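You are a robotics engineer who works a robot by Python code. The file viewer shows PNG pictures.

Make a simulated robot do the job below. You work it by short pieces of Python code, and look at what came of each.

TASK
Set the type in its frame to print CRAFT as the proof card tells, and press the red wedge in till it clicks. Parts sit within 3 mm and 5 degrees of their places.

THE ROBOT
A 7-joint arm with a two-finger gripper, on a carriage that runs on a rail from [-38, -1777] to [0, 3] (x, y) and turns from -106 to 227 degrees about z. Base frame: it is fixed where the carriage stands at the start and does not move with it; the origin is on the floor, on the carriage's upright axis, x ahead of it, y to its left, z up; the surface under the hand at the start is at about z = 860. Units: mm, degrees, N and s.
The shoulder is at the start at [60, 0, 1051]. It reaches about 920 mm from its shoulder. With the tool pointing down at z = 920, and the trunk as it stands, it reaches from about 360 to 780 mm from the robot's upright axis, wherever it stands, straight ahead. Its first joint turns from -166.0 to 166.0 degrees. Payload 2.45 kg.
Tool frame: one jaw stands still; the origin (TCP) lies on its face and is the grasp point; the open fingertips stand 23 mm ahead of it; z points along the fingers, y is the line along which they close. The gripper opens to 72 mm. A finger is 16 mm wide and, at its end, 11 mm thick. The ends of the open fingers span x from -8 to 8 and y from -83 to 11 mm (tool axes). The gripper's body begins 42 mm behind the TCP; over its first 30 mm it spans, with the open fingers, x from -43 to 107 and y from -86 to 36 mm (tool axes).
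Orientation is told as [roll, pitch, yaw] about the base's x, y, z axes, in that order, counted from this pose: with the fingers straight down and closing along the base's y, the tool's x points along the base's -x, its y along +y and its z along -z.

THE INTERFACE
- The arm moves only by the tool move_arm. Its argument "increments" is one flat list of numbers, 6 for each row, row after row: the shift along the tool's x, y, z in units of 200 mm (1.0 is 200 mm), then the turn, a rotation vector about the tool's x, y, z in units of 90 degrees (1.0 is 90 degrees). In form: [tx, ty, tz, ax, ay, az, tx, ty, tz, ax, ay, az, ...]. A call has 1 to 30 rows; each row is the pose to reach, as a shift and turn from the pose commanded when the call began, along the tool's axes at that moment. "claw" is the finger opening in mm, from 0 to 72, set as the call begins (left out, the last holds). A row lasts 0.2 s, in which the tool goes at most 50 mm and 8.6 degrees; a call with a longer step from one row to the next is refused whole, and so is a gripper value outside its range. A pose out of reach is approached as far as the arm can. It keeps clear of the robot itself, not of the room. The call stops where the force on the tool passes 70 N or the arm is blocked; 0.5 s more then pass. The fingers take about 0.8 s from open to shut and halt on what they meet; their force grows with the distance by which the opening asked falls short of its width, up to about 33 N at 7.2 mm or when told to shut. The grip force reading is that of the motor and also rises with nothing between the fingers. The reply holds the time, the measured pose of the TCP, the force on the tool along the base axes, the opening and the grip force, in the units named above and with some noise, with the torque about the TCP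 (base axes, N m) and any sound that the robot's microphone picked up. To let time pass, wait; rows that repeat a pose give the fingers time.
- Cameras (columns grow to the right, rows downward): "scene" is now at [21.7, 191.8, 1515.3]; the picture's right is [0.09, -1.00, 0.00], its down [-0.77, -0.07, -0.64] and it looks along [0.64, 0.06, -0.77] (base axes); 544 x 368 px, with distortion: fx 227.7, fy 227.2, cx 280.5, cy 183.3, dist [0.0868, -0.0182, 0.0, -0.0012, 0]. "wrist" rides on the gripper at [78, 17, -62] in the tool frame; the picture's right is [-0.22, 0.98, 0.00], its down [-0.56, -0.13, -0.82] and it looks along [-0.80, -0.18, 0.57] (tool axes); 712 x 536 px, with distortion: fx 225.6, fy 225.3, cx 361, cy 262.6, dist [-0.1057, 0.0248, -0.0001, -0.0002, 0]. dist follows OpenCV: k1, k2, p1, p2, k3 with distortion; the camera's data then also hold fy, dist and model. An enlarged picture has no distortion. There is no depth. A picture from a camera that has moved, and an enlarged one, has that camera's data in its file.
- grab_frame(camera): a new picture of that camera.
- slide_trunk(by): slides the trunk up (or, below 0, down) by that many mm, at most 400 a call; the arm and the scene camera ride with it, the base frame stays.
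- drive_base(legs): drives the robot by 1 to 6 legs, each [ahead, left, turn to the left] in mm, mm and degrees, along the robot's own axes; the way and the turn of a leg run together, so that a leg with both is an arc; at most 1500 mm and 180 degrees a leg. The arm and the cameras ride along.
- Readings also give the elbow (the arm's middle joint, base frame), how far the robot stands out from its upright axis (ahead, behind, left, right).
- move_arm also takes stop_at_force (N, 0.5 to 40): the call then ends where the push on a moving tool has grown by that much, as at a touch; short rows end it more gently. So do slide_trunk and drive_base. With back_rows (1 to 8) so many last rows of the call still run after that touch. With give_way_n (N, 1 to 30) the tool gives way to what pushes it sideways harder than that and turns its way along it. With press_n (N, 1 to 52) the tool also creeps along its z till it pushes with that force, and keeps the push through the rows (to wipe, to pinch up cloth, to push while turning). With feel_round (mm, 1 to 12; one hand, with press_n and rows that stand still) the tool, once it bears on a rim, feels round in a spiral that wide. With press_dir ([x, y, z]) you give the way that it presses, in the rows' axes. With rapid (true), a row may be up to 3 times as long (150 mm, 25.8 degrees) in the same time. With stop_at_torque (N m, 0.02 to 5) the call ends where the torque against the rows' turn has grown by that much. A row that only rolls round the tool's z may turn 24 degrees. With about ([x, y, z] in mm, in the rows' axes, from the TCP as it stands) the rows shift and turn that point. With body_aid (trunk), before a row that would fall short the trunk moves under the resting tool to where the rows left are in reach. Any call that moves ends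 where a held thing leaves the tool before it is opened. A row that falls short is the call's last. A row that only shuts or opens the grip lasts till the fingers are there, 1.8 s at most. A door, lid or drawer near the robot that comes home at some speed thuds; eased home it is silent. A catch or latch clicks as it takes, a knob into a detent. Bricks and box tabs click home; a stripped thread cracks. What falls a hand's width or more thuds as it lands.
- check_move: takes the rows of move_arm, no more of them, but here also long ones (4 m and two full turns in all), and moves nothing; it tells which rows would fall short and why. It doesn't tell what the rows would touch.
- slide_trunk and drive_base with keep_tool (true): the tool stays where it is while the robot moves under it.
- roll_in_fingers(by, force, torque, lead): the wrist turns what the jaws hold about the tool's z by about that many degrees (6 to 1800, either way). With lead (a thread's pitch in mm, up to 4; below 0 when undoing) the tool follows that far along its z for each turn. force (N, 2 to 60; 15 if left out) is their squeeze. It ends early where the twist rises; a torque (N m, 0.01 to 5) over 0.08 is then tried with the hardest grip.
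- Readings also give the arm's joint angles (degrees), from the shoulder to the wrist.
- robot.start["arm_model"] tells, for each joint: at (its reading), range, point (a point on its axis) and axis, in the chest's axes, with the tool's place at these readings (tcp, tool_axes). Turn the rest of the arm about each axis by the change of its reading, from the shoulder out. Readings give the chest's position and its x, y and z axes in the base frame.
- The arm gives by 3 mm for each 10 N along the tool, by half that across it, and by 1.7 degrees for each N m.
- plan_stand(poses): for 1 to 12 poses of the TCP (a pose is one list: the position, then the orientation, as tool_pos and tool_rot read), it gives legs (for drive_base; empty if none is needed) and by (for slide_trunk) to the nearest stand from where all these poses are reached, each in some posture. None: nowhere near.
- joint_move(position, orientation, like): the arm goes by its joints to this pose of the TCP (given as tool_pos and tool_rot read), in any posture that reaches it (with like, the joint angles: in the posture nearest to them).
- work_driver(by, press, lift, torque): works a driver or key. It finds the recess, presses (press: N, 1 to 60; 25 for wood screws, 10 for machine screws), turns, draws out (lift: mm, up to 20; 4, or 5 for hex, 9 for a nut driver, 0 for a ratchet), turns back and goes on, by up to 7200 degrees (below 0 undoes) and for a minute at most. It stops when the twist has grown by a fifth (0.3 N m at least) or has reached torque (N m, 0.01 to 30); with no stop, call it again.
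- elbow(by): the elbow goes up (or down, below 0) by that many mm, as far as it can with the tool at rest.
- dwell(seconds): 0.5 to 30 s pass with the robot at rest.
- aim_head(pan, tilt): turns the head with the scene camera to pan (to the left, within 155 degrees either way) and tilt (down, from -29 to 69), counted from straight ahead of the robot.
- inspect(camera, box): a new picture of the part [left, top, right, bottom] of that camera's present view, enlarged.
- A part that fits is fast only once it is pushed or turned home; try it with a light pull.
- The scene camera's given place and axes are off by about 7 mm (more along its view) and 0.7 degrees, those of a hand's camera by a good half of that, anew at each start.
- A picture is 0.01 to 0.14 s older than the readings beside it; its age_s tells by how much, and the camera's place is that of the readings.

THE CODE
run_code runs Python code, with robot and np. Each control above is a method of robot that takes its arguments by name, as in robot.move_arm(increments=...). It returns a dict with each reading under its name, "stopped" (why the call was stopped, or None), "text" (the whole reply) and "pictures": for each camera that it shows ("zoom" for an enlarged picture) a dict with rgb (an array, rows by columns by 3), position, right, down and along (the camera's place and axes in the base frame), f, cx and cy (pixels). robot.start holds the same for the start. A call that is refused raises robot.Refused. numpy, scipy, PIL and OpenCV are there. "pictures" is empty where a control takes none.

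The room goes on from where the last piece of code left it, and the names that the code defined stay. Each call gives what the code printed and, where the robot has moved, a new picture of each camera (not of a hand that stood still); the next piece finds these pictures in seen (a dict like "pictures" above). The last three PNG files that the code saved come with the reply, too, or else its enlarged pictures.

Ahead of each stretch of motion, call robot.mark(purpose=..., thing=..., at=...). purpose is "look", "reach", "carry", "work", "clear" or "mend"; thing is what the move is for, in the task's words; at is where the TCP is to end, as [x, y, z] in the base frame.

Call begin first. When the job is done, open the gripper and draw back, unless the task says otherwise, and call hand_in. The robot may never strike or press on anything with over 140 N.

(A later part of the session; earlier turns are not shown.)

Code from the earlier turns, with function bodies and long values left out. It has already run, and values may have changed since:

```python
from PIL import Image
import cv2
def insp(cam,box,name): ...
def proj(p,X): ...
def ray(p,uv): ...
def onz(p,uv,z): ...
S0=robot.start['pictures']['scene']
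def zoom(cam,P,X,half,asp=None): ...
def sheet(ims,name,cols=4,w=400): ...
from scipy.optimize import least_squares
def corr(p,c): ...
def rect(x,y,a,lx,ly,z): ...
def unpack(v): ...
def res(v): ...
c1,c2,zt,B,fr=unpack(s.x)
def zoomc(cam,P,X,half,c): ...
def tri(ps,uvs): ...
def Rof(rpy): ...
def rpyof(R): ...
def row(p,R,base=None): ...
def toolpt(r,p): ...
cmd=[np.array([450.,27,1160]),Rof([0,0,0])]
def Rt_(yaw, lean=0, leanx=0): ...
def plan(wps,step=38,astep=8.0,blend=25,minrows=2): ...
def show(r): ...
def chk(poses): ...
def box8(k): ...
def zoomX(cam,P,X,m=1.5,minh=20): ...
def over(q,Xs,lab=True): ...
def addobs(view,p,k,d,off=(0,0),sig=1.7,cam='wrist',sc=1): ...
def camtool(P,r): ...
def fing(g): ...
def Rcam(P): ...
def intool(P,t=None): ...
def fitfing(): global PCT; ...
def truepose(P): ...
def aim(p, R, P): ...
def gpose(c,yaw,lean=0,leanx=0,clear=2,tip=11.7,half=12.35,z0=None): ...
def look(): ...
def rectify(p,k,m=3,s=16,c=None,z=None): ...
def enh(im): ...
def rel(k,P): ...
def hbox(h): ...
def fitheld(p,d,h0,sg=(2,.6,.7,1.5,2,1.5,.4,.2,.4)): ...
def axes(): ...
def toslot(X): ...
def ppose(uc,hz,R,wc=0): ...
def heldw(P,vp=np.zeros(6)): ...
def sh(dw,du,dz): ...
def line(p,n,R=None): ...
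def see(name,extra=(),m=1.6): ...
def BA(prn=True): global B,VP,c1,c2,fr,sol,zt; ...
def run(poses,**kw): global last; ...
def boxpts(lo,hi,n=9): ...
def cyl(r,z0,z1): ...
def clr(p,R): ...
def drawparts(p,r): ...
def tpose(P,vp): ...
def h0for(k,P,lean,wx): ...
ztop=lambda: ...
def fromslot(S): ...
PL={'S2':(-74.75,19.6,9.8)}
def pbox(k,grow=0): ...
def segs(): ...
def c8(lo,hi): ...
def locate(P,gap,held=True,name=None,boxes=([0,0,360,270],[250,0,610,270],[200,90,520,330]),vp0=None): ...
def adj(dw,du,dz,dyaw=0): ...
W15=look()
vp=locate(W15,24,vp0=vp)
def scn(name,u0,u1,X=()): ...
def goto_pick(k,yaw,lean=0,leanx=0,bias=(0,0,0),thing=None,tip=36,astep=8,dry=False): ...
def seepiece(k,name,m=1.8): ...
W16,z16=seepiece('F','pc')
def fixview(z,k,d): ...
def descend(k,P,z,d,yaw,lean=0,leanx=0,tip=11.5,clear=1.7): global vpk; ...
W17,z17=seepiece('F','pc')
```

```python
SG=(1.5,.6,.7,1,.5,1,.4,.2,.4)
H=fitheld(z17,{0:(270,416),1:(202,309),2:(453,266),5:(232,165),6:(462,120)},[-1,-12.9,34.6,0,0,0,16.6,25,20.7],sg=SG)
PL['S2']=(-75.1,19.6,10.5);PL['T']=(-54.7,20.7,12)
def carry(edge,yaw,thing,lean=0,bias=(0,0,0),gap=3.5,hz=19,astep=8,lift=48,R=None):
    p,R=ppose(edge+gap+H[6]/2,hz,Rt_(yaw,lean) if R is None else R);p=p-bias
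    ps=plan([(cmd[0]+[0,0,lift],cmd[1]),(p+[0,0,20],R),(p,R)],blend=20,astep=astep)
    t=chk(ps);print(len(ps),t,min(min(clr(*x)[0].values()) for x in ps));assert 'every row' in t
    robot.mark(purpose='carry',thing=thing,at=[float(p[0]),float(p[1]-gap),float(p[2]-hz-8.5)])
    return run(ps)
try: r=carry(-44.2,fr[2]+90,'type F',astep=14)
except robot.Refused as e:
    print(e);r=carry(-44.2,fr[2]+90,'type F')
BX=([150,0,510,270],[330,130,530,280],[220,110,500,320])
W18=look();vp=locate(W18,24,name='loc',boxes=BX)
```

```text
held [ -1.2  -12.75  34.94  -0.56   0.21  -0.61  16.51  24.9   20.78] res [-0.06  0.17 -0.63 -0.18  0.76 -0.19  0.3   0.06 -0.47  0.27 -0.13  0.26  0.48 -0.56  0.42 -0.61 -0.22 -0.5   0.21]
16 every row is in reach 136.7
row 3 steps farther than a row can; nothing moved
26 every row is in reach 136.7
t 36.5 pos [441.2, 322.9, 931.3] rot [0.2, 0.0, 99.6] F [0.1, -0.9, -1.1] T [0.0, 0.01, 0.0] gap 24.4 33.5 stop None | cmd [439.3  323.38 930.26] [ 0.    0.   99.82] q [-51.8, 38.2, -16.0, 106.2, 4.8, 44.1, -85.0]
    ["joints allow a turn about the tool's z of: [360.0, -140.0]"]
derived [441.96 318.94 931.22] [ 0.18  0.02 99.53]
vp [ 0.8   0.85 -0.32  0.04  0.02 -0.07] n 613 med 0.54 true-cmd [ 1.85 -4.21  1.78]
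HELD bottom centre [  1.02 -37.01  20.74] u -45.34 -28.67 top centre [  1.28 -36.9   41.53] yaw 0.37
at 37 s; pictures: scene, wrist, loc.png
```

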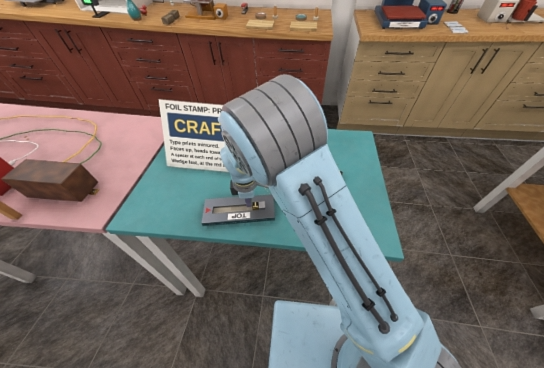

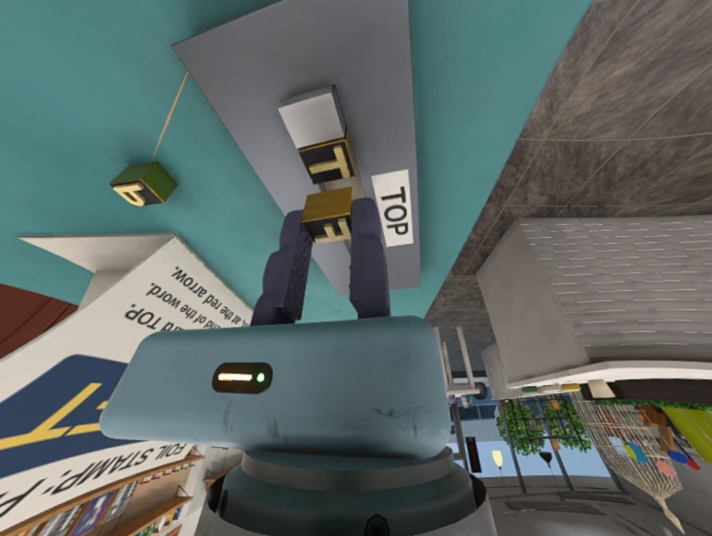

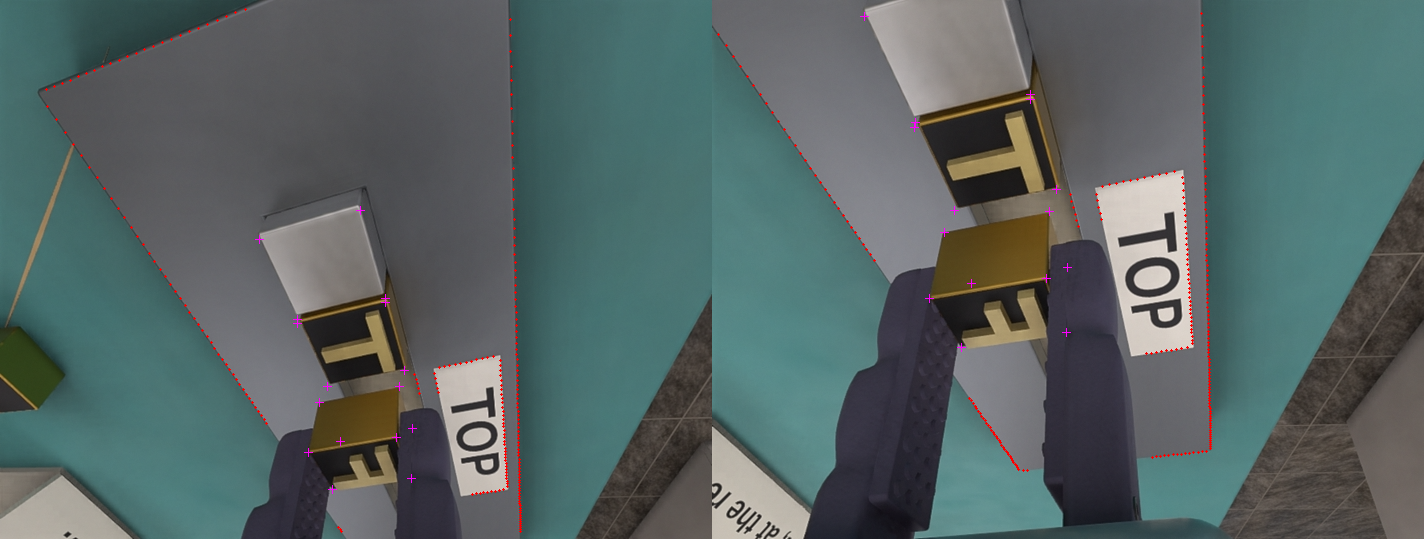

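```python
r=run([adj(-.6,2.5,-2,-.2),adj(-.9,3.3,-6.5,-.2),adj(-.9,3.3,-12,-.2),adj(-.9,3.3,-17.5,-.2)],stop_at_force=4)
W19=look();vp=locate(W19,24,name='loc',boxes=BX)
zs5=scn('sc',-90,-15,[heldw(W19,vp)])
```

```text
t 37.7 pos [437.1, 326.1, 912.4] rot [0.2, 0.0, 99.5] F [-0.2, -0.6, -1.1] T [0.03, 0.0, -0.01] gap 24.4 33.1 stop None | cmd [437.84 326.52 912.76] [ 0.    0.   99.62] q [-51.7, 40.0, -15.1, 106.6, 6.1, 41.5, -84.0]
    ["joints allow a turn about the tool's z of: [360.0, -140.0]"]
derived [438.39 324.65 914.42] [ 0.21  0.01 99.48]
vp [ 0.65 -0.81 -0.78  0.07 -0.   -0.08] n 562 med 0.45 true-cmd [-0.15 -3.02  1.35]
HELD bottom centre [ -1.66 -32.18   2.81] u -40.5 -23.86 top centre [ -1.4  -32.07  23.59] yaw 0.31
at 38 s; pictures: scene, wrist, loc.png, sc.png
```

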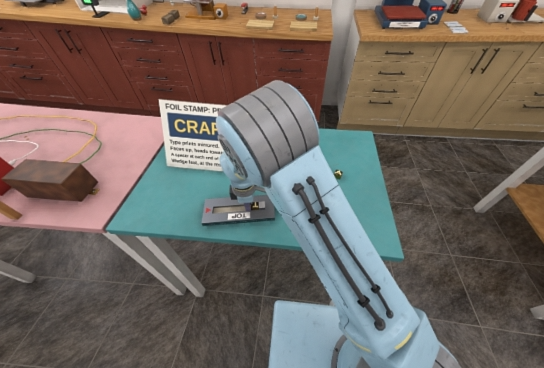

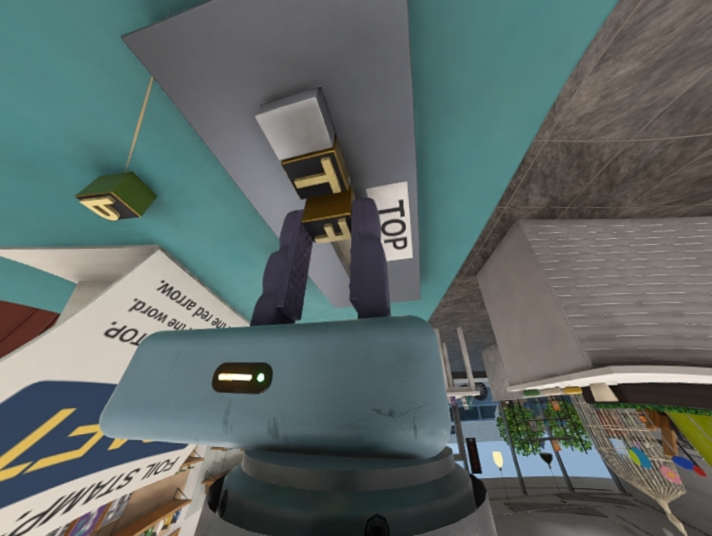

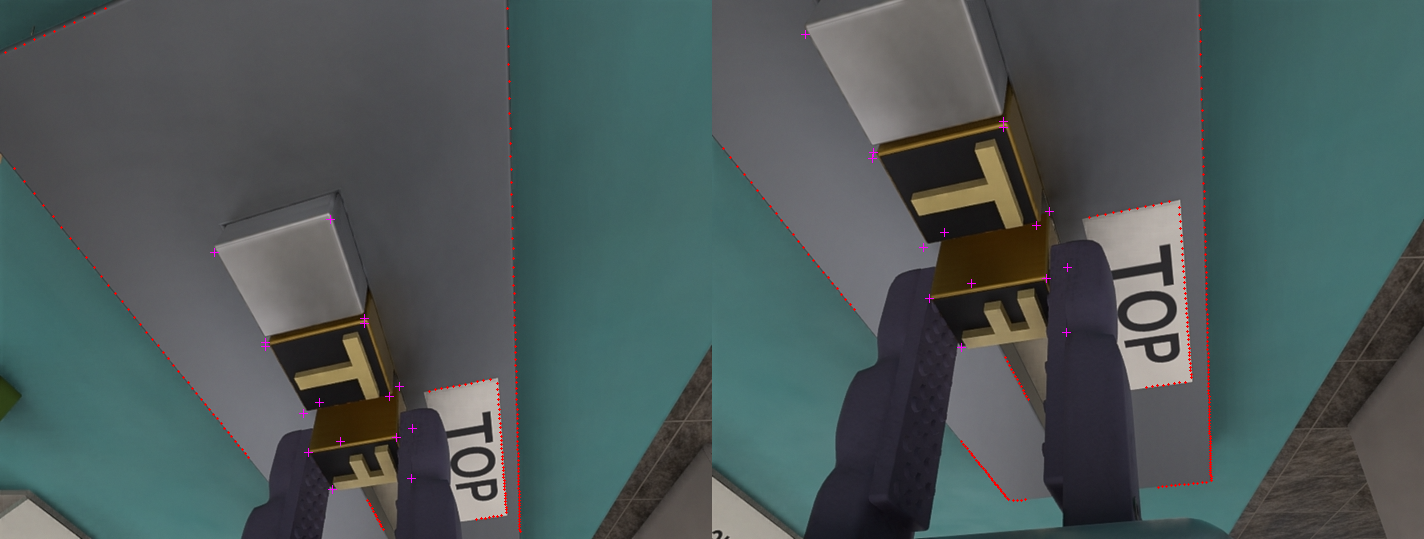

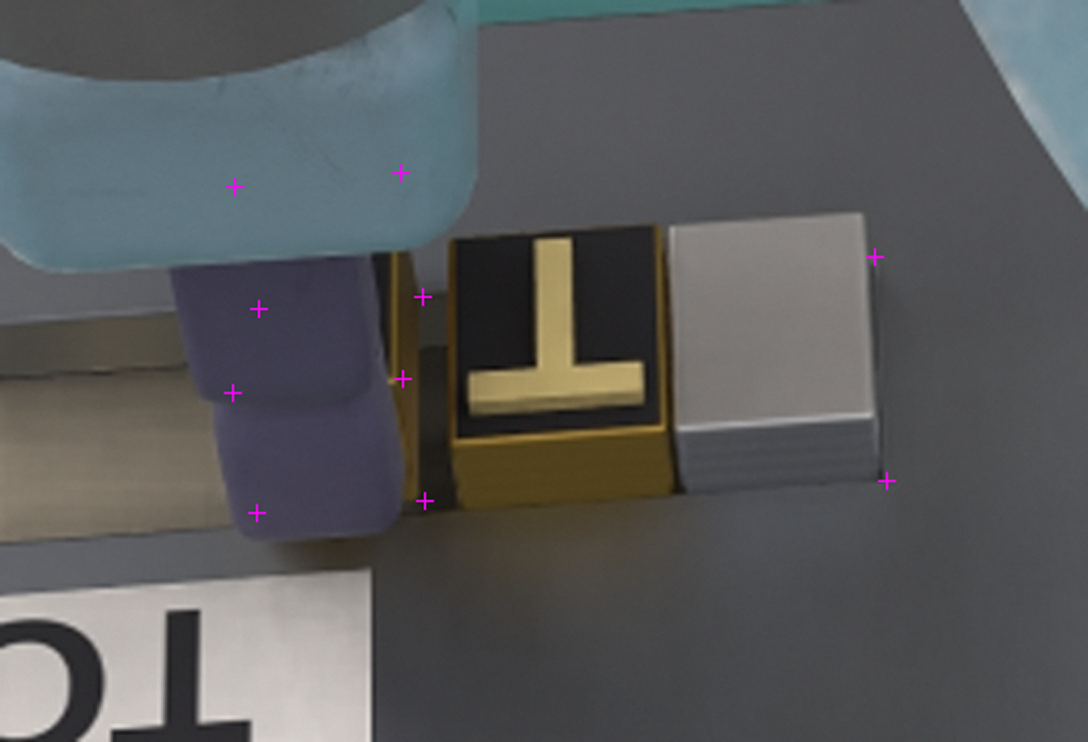

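```python
def hs(P,vp):
    s=toslot(heldw(P,vp));return s[4:].mean(0)
r=run([adj(1.6,-1.8,-1.2)])
W20=look();vp=locate(W20,24,boxes=BX);c=hs(W20,vp)
def lower(c,ut,zend=-9):
    du=ut-c[1];dz=zend-c[2];dw=-c[0]
    return run([adj(dw,du*.2,dz*.3),adj(dw,du*.6,dz*.6),adj(dw,du,dz*.82),adj(dw,du,dz)],stop_at_force=4)
if abs(c[0])<.75:
    r=lower(c,-44.4+8.25)
    W21=look();vp=locate(W21,24,name='loc',boxes=BX);zs5=scn('sc',-90,-15,[heldw(W21,vp)[:4]])
```

```text
t 38.4 pos [440.7, 325.5, 912.0] rot [0.2, 0.0, 99.5] F [0.3, 0.6, -0.1] T [0.0, 0.02, -0.03] gap 24.4 33.4 stop None | cmd [439.72 325.02 911.56] [ 0.    0.   99.62] q [-51.3, 40.2, -15.0, 106.4, 6.1, 41.5, -84.4]
    ["joints allow a turn about the tool's z of: [360.0, -140.0]"]
derived [441.89 322.68 913.37] [ 0.14 -0.01 99.46]
vp [ 1.18 -0.84 -0.36  0.08  0.01 -0.09] n 557 med 0.48 true-cmd [ 0.94 -3.14  1.23]
HELD bottom centre [  1.04 -34.27   1.5 ] u -42.59 -25.96 top centre [  1.28 -34.17  22.29] yaw 0.3
at 38 s; pictures: scene, wrist, 193_zoom.png, 194_zoom.png, 195_zoom.png
```

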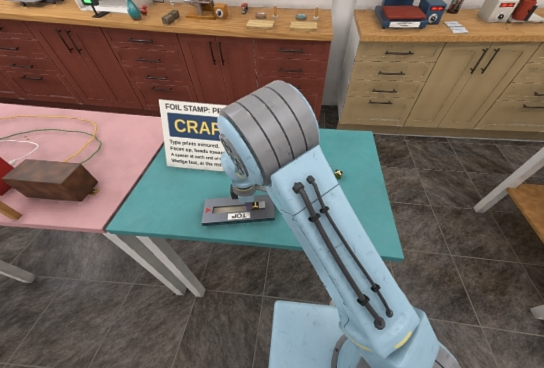

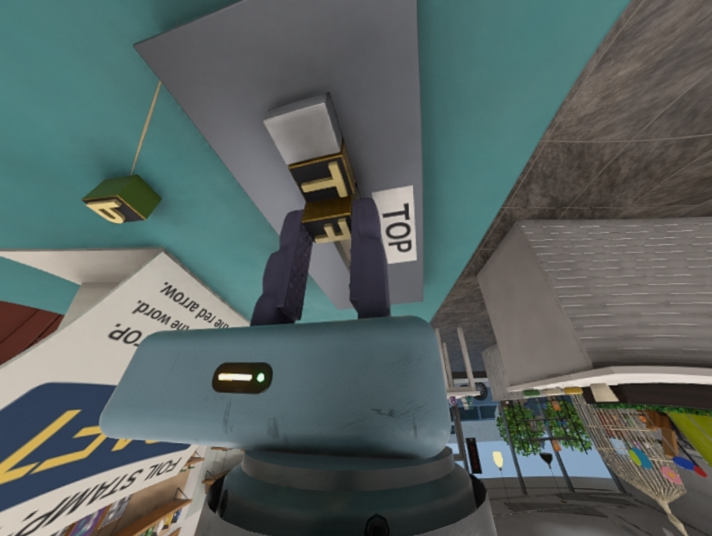

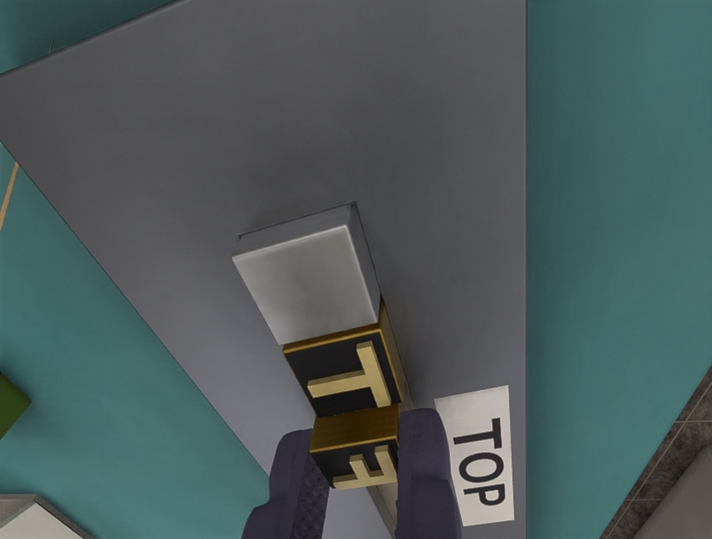

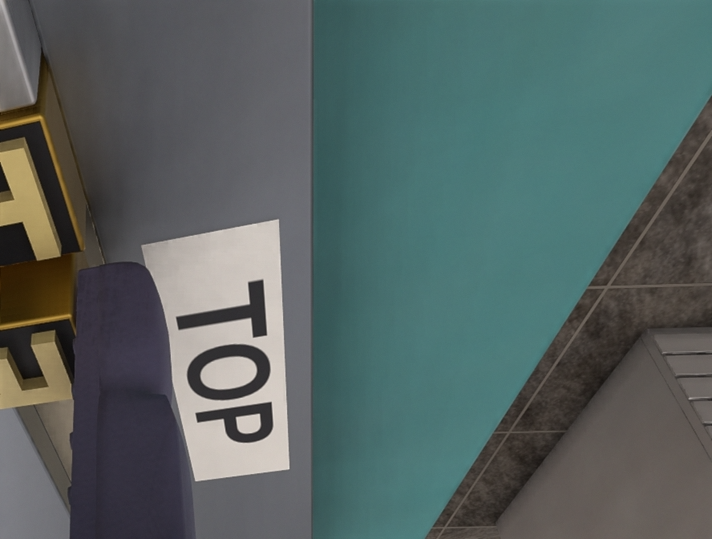

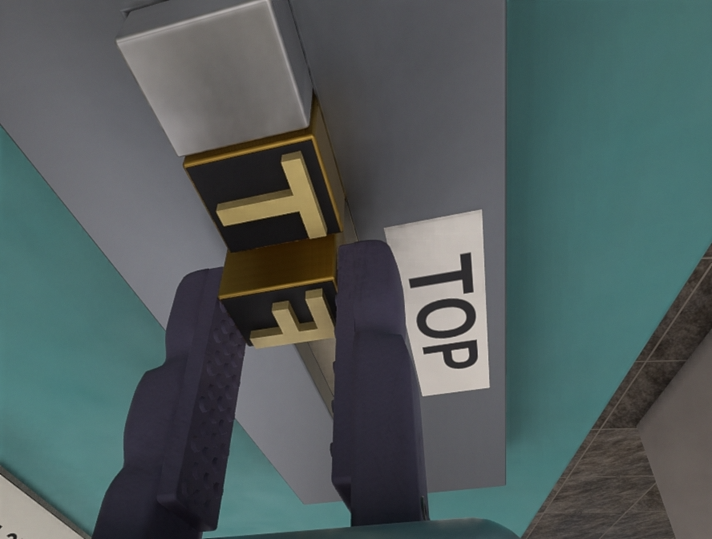

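```python
r=lower(np.array([.45,c[1],c[2]]),-44.4+8.25,zend=-8.6)
W21=look();vp=locate(W21,24,name='loc',boxes=BX);zs5=scn('sc',-90,-15,[heldw(W21,vp)[:4]])
```

```text
t 39.3 pos [440.4, 325.0, 910.6] rot [0.1, 0.0, 99.5] F [-0.6, 0.5, 1.3] T [0.01, -0.04, -0.03] gap 24.4 33.2 stop stopped in row 2: the force on the tool changed by as much as was asked; the commanded pose now lies on the row's line, as far along as the tool got | cmd [439.34 324.57 908.53] [ 0.    0.   99.62] q [-51.2, 40.3, -14.9, 106.4, 6.0, 41.3, -84.3]
    ["joints allow a turn about the tool's z of: [360.0, -140.0]", "stopped in row 2: the force on the tool changed by as much as was asked; the commanded pose now lies on the row's line, as far along as the tool got"]
derived [441.9  321.93 912.15] [ 0.05 -0.05 99.44]
vp [ 1.09  0.17 -0.27  0.09  0.02 -0.1 ] n 556 med 0.48 true-cmd [ 1.44 -2.79  3.79]
HELD bottom centre [  1.2  -34.38   1.06] u -42.7 -26.06 top centre [  1.4  -34.28  21.84] yaw 0.29
at 39 s; pictures: scene, wrist, loc.png, sc.png
```

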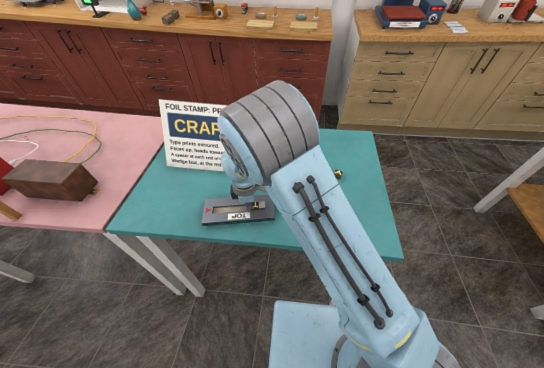

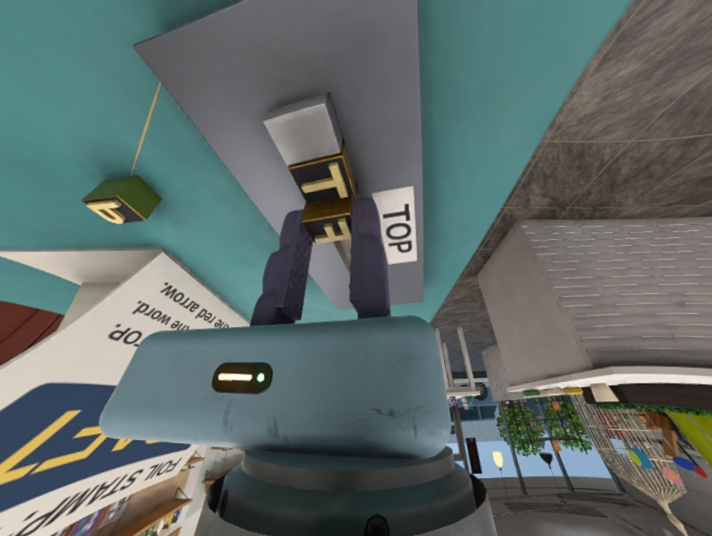

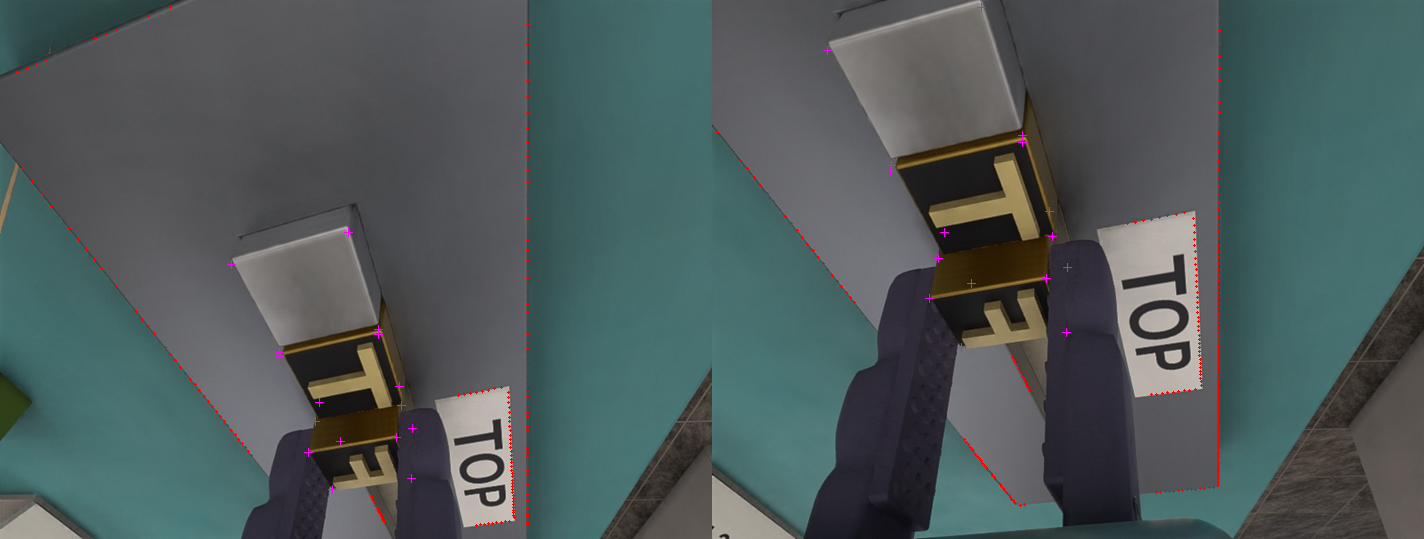

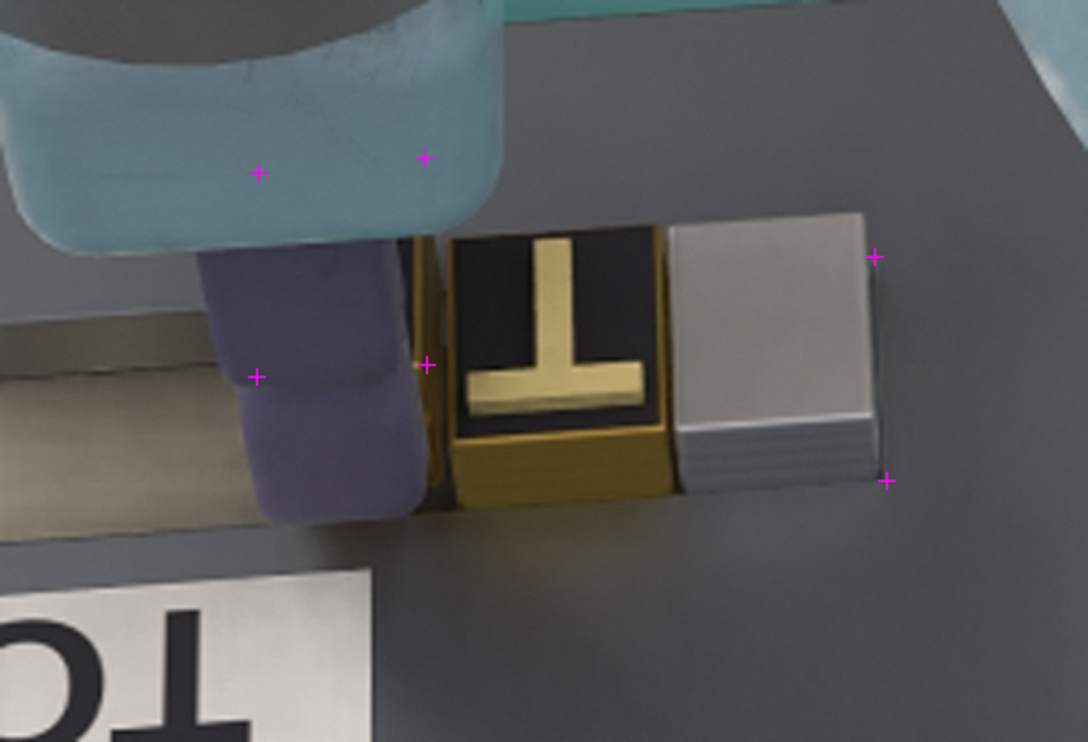

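```python
cmd[0][2]=910.2
r=run([adj(-1,0,.7),adj(-1,-.3,-2.5),adj(-1,-.9,-6),adj(-1,-1.4,-9)],stop_at_force=4)
W22=look();vp=locate(W22,24,name='loc',boxes=BX);zs5=scn('sc',-90,-15,[heldw(W22,vp)[:4]])
```

```text
t 40.4 pos [438.3, 324.0, 902.4] rot [0.2, 0.0, 99.6] F [-0.1, 0.0, -0.4] T [0.0, 0.01, 0.01] gap 24.4 32.8 stop None | cmd [438.6  323.02 901.2 ] [ 0.    0.   99.62] q [-50.8, 41.0, -14.4, 107.0, 6.7, 39.7, -84.2]
    ["joints allow a turn about the tool's z of: [360.0, -140.0]"]
derived [441.06 319.37 904.16] [ 0.15  0.   99.48]
vp [ 1.62 -0.36  0.53  0.09 -0.04 -0.06] n 519 med 0.52 true-cmd [ 0.92 -3.44  2.24]
HELD bottom centre [ -0.49 -36.35  -7.84] u -44.67 -28.04 top centre [ -0.25 -36.24  12.94] yaw 0.27
at 40 s; pictures: scene, wrist, loc.png, sc.png
```

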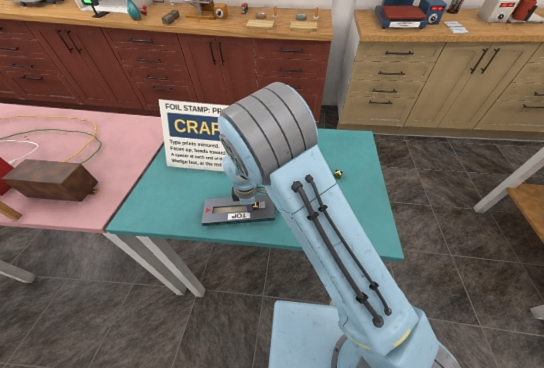

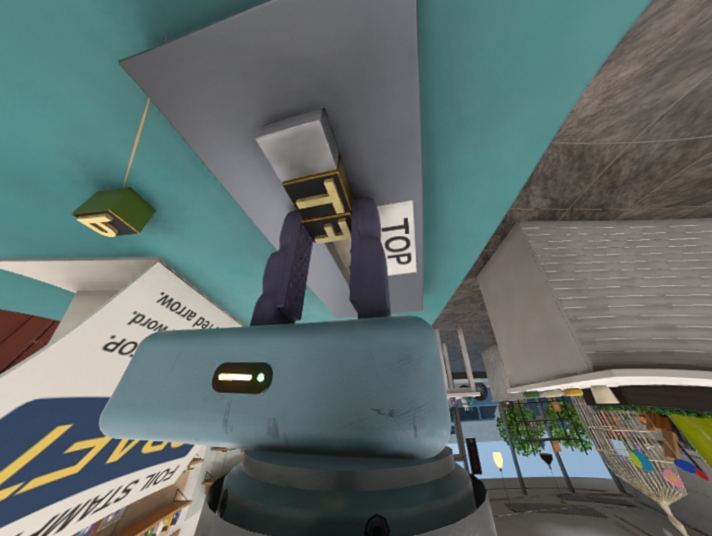

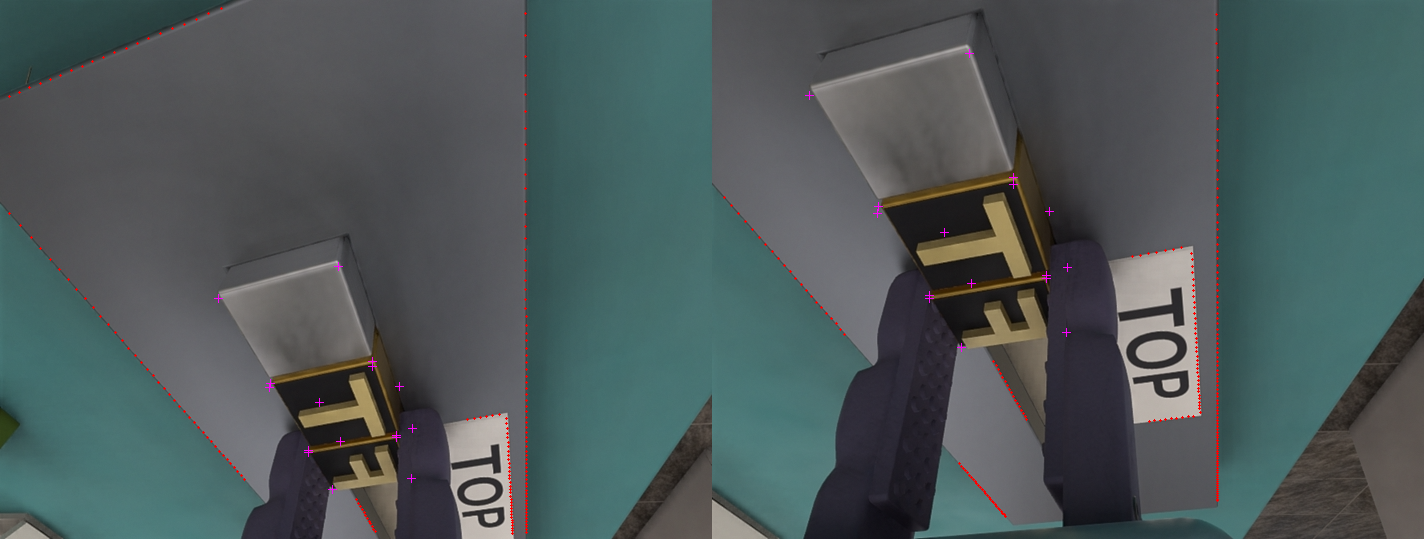

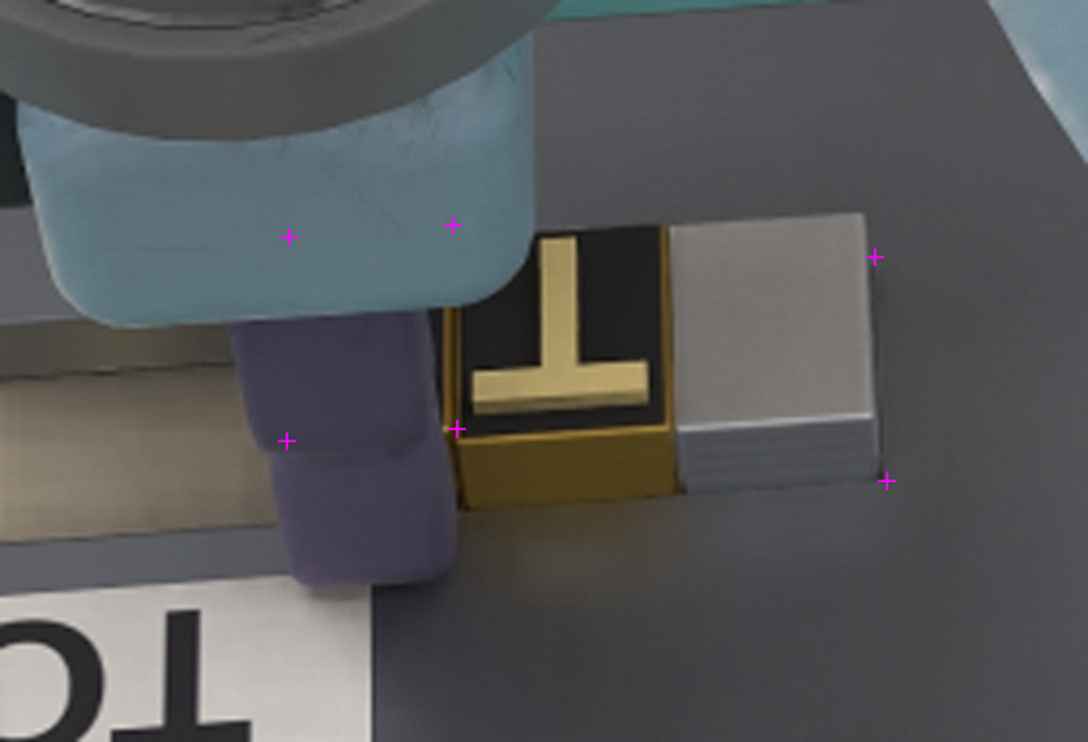

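```python
PL['S2']=(-75.5,19.6,10.7);PL['T']=(-55.3,20.7,12);PL['F']=(-36.6,16.6,12)
def release(thing):
    robot.mark(purpose='clear',thing=thing,at=[*map(float,cmd[0]+[0,0,35])])
    return run([(cmd[0],cmd[1])],claw=38)
release('type F')
goto_pick('A',B['A'][2]+90,bias=(1,-2,0))
W23,z23=seepiece('A','pc')
zs6=scn('sc',-92,-15)
```

```text
t 40.9 pos [437.9, 323.9, 902.3] rot [0.2, 0.0, 99.6] F [-1.0, 0.1, 0.1] T [0.0, -0.01, 0.0] gap 38.6 0.1 stop None | cmd [438.6  323.02 901.2 ] [ 0.    0.   99.62] q [-50.7, 41.0, -14.4, 107.1, 6.7, 39.8, -84.2]
    ['mean force: [-0.74, 0.19, -0.7]', "joints allow a turn about the tool's z of: [360.0, -140.0]"]
14 every row is in reach 125.3
t 44.1 pos [616.8, 24.8, 918.6] rot [0.0, 0.0, 67.0] F [-0.2, 0.1, -0.1] T [0.01, 0.0, 0.01] gap 38.6 0.1 stop None | cmd [615.59  27.09 917.66] [ 0.    0.   67.07] q [-16.7, 46.1, -21.8, 93.4, 8.6, 52.2, -96.0]
    ["joints allow a turn about the tool's z of: [360.0, -120.0]"]
elbow [368.5, 78.2, 1310.3]
derived [616.63  21.66 920.48] [ 0.05 -0.07 67.11]
A in tool: x -16.5 10.4 y -28.4 -3.6 top z 40.9
at 44 s; pictures: scene, wrist, pc.png, sc.png
```

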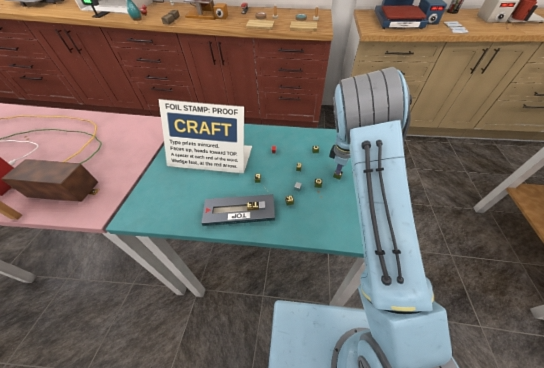

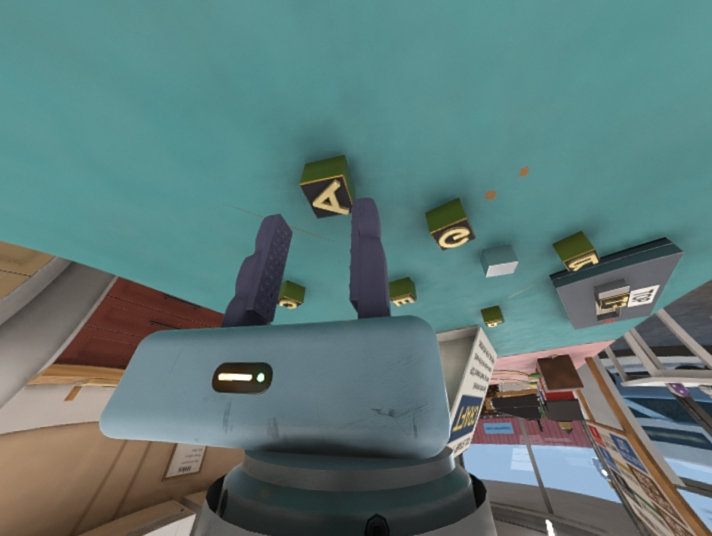

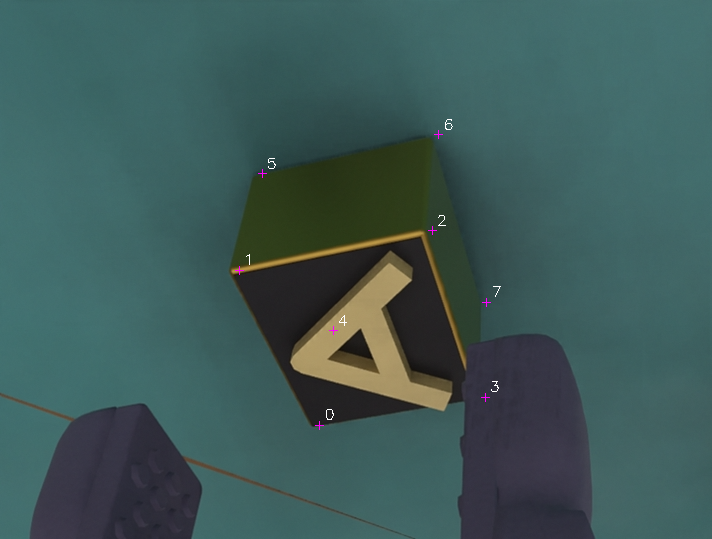

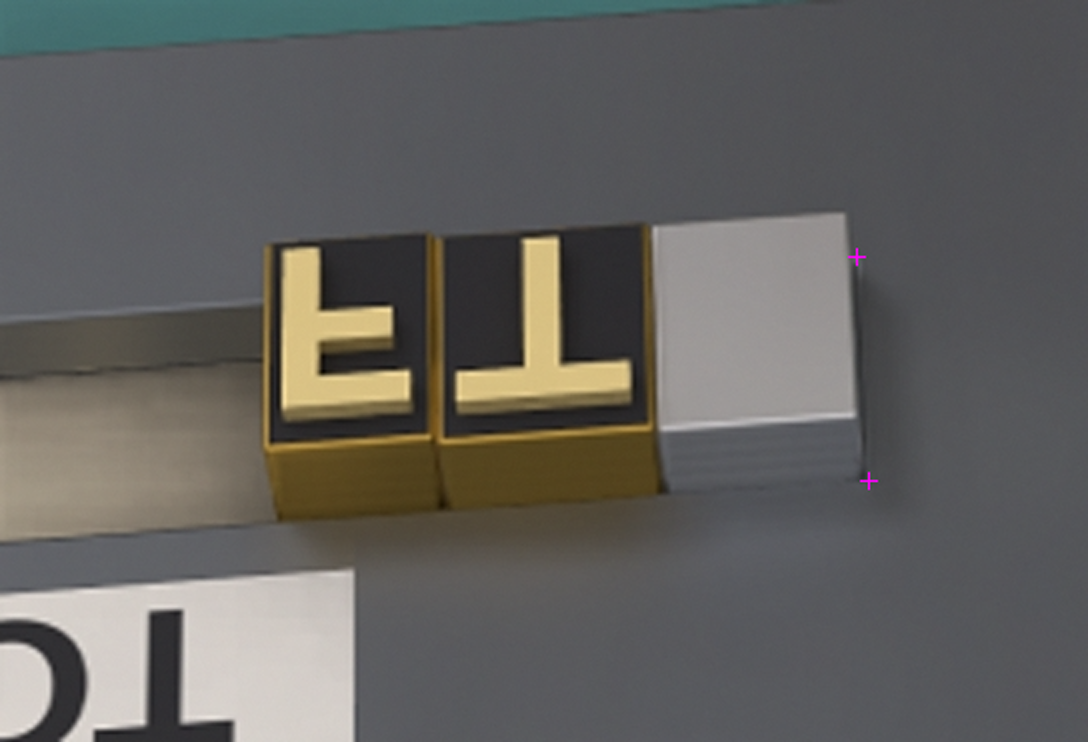

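```python
print(toslot(onz(corr(zs6,c1),(np.array([(264,243),(265,448),(432,232),(435,437),(650,223),(654,425)])-.5)/2,ztop()+11.5)))
print(toslot(onz(corr(zs6,c1),(np.array([(278,522),(441,510),(661,494),(863,480)])-.5)/2,ztop())))
r=descend('A',W23,z23,{0:(312,428),1:(230,272),2:(425,232),5:(254,173),6:(431,134),7:(480,302)},B['A'][2]+90,clear=2.2)
r=run([(cmd[0],cmd[1])],claw=14)
W24,z24=seepiece('A','pc')
```

```text
[[ 12.28 -27.15  11.5 ]
 [-12.53 -27.43  11.5 ]
 [ 12.17 -43.97  11.5 ]
 [-12.67 -44.1   11.5 ]
 [ 11.39 -65.85  11.5 ]
 [-13.12 -65.62  11.5 ]]
[[-13.6  -27.45   0.  ]
 [-13.58 -43.61   0.  ]
 [-13.58 -65.48   0.  ]
 [-13.65 -85.62   0.  ]]
vp [ 0.8  -0.45  0.78 -0.01  0.01  0.01] res [ 0.12 -0.55 -0.02 -0.53 -0.37 -0.22  0.05  0.46  0.16  0.42  0.19  0.41]
true-cmd [ 0.59 -4.63  2.03]
t 45.3 pos [619.8, 30.6, 891.9] rot [0.0, 0.1, 67.0] F [0.1, -0.2, 0.4] T [0.01, 0.0, 0.01] gap 38.6 0.1 stop None | cmd [618.44  28.68 891.13] [ 0.    0.   67.07] q [-16.3, 48.8, -20.5, 93.2, 10.3, 49.1, -95.1]
    ["joints allow a turn about the tool's z of: [350.0, -130.0]"]
t 46.1 pos [620.0, 30.6, 892.0] rot [-0.1, 0.0, 67.0] F [0.3, -0.2, -0.5] T [0.02, 0.01, 0.02] gap 24.8 32.5 stop None | cmd [618.44  28.68 891.13] [ 0.    0.   67.07] q [-16.3, 48.8, -20.5, 93.2, 10.3, 49.1, -95.1]
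    ['mean force: [0.18, 0.09, 0.1]', "joints allow a turn about the tool's z of: [350.0, -130.0]"]
derived [618.65  27.69 893.95] [-0.12 -0.16 67.02]
A in tool: x -10.2 16.7 y -28.8 -4.1 top z 14.4
at 46 s; pictures: scene, wrist, pc.png
```

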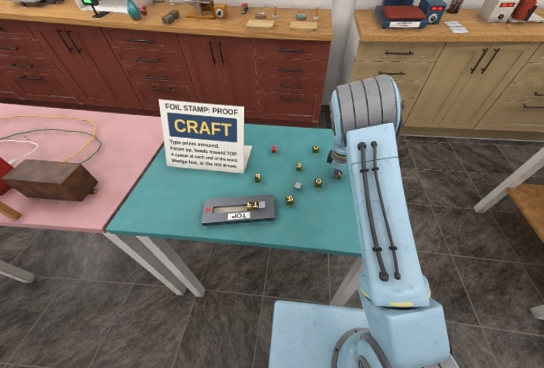

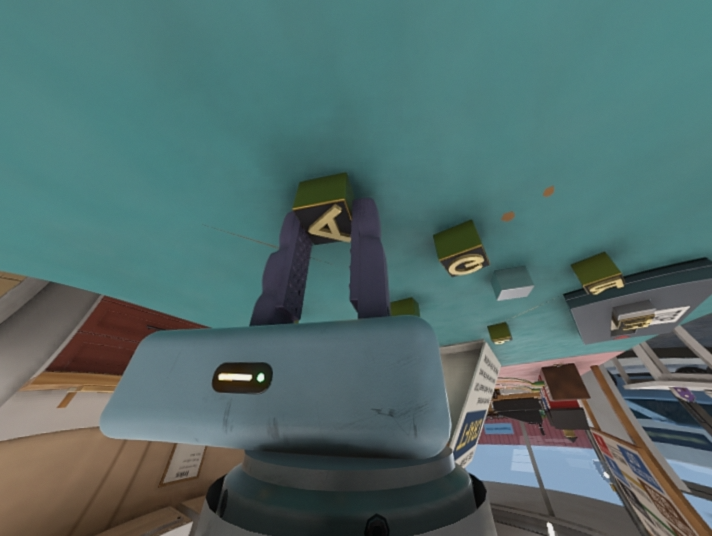

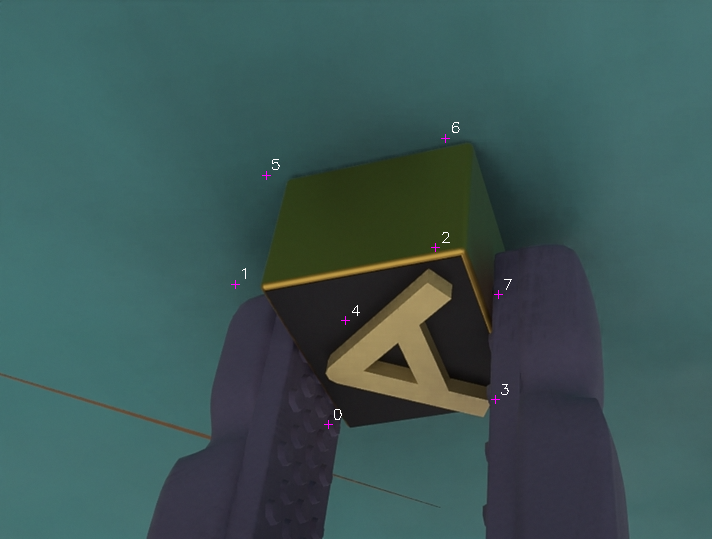

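```python
H=fitheld(z24,{0:(350,429),1:(262,288),2:(463,250),5:(289,179),6:(474,140)},[2.5,-12.9,34.3,0,0,0,27.3,25,20.7],sg=SG)
PL['S2']=(-75.6,20,10.5);PL['T']=(-54.8,21.5,11.5);PL['F']=(-35.7,16.7,11.5)
r=carry(-27.3,fr[2]-90,'type A',bias=(1.5,0,1))
BY=([150,0,510,270],[130,60,350,225],[200,100,500,325])
W25=look();vp=locate(W25,24.5,name='loc',boxes=BY)
```

```text
held [  2.52 -12.97  34.39  -0.45  -0.03  -0.42  27.17  24.99  20.75] res [ 0.5  -0.04 -0.9  -0.33  1.04  0.19  0.36 -0.25 -0.95  0.43  0.02 -0.11  0.12 -0.45 -0.06 -0.42 -0.31 -0.06  0.13]
22 every row is in reach 150.0
t 51.0 pos [459.1, 348.4, 933.3] rot [0.1, 0.1, -80.2] F [0.1, 0.2, -1.1] T [0.02, -0.01, -0.02] gap 24.8 32.7 stop None | cmd [459.57 348.36 928.71] [  0.     0.   -80.18] q [-80.0, 60.3, -65.9, 99.6, 40.4, 75.9, 52.3]
    ["joints allow a turn about the tool's z of: [180.0, -310.0]"]
derived [458.82 349.4  933.25] [  0.09   0.1  -80.25]
vp [ 2.73  0.37  0.05 -0.01  0.03 -0.06] n 704 med 0.36 true-cmd [2.01 0.64 4.83]
HELD bottom centre [ 0.64 -9.61 22.82] u -23.28 4.07 top centre [ 0.46 -9.63 43.57] yaw 0.4
at 51 s; pictures: scene, wrist, loc.png
```

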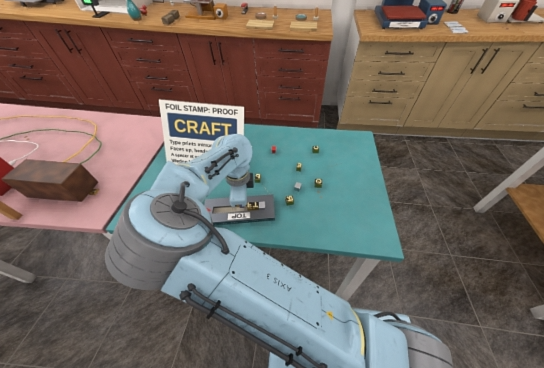

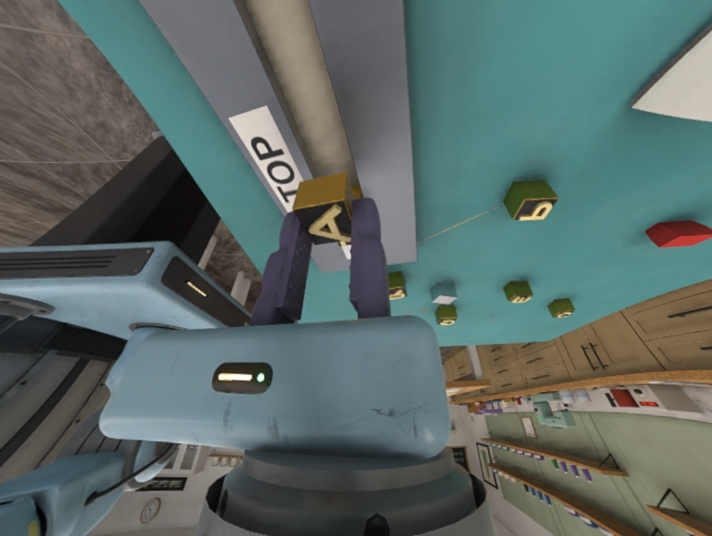

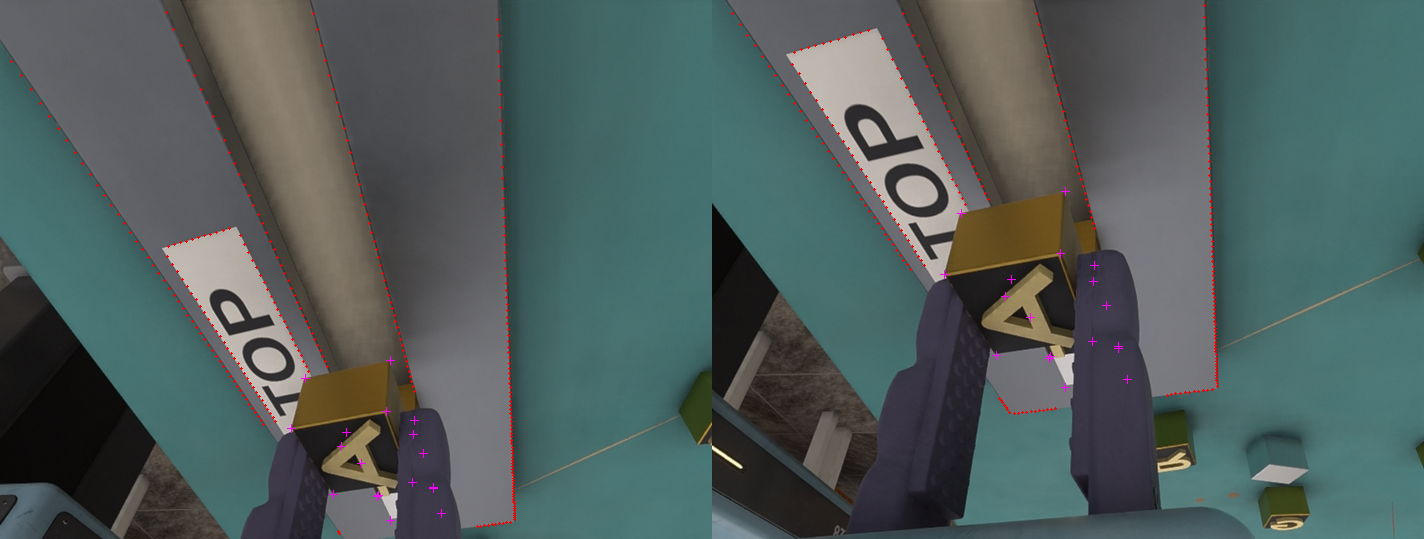

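```python
r=run([adj(-.3,-.3,-5,-.2),adj(-.5,-.8,-12,-.3),adj(-.6,-1,-17,-.3)])
W26=look();vp=locate(W26,24.5,boxes=BY,vp0=vp);c=hs(W26,vp);zs=scn('sc',-60,15,[heldw(W26,vp)])
```

```text
t 51.9 pos [458.4, 347.5, 914.7] rot [0.1, -0.1, -80.6] F [-0.1, 0.4, -0.8] T [-0.01, -0.03, 0.0] gap 24.8 32.9 stop None | cmd [459.15 347.2  911.71] [  0.     0.   -80.48] q [-79.6, 62.0, -64.7, 100.1, 42.9, 74.2, 52.2]
    ["joints allow a turn about the tool's z of: [180.0, -310.0]"]
derived [458.28 349.73 914.78] [  0.07  -0.   -80.66]
vp [ 3.16 -0.4   0.91 -0.01  0.02 -0.05] n 621 med 0.28 true-cmd [2.28 1.81 2.25]
HELD bottom centre [ 0.51 -9.54  3.24] u -23.13 4.06 top centre [ 0.33 -9.52 23.99] yaw -0.02
at 52 s; pictures: scene, wrist, sc.png
```

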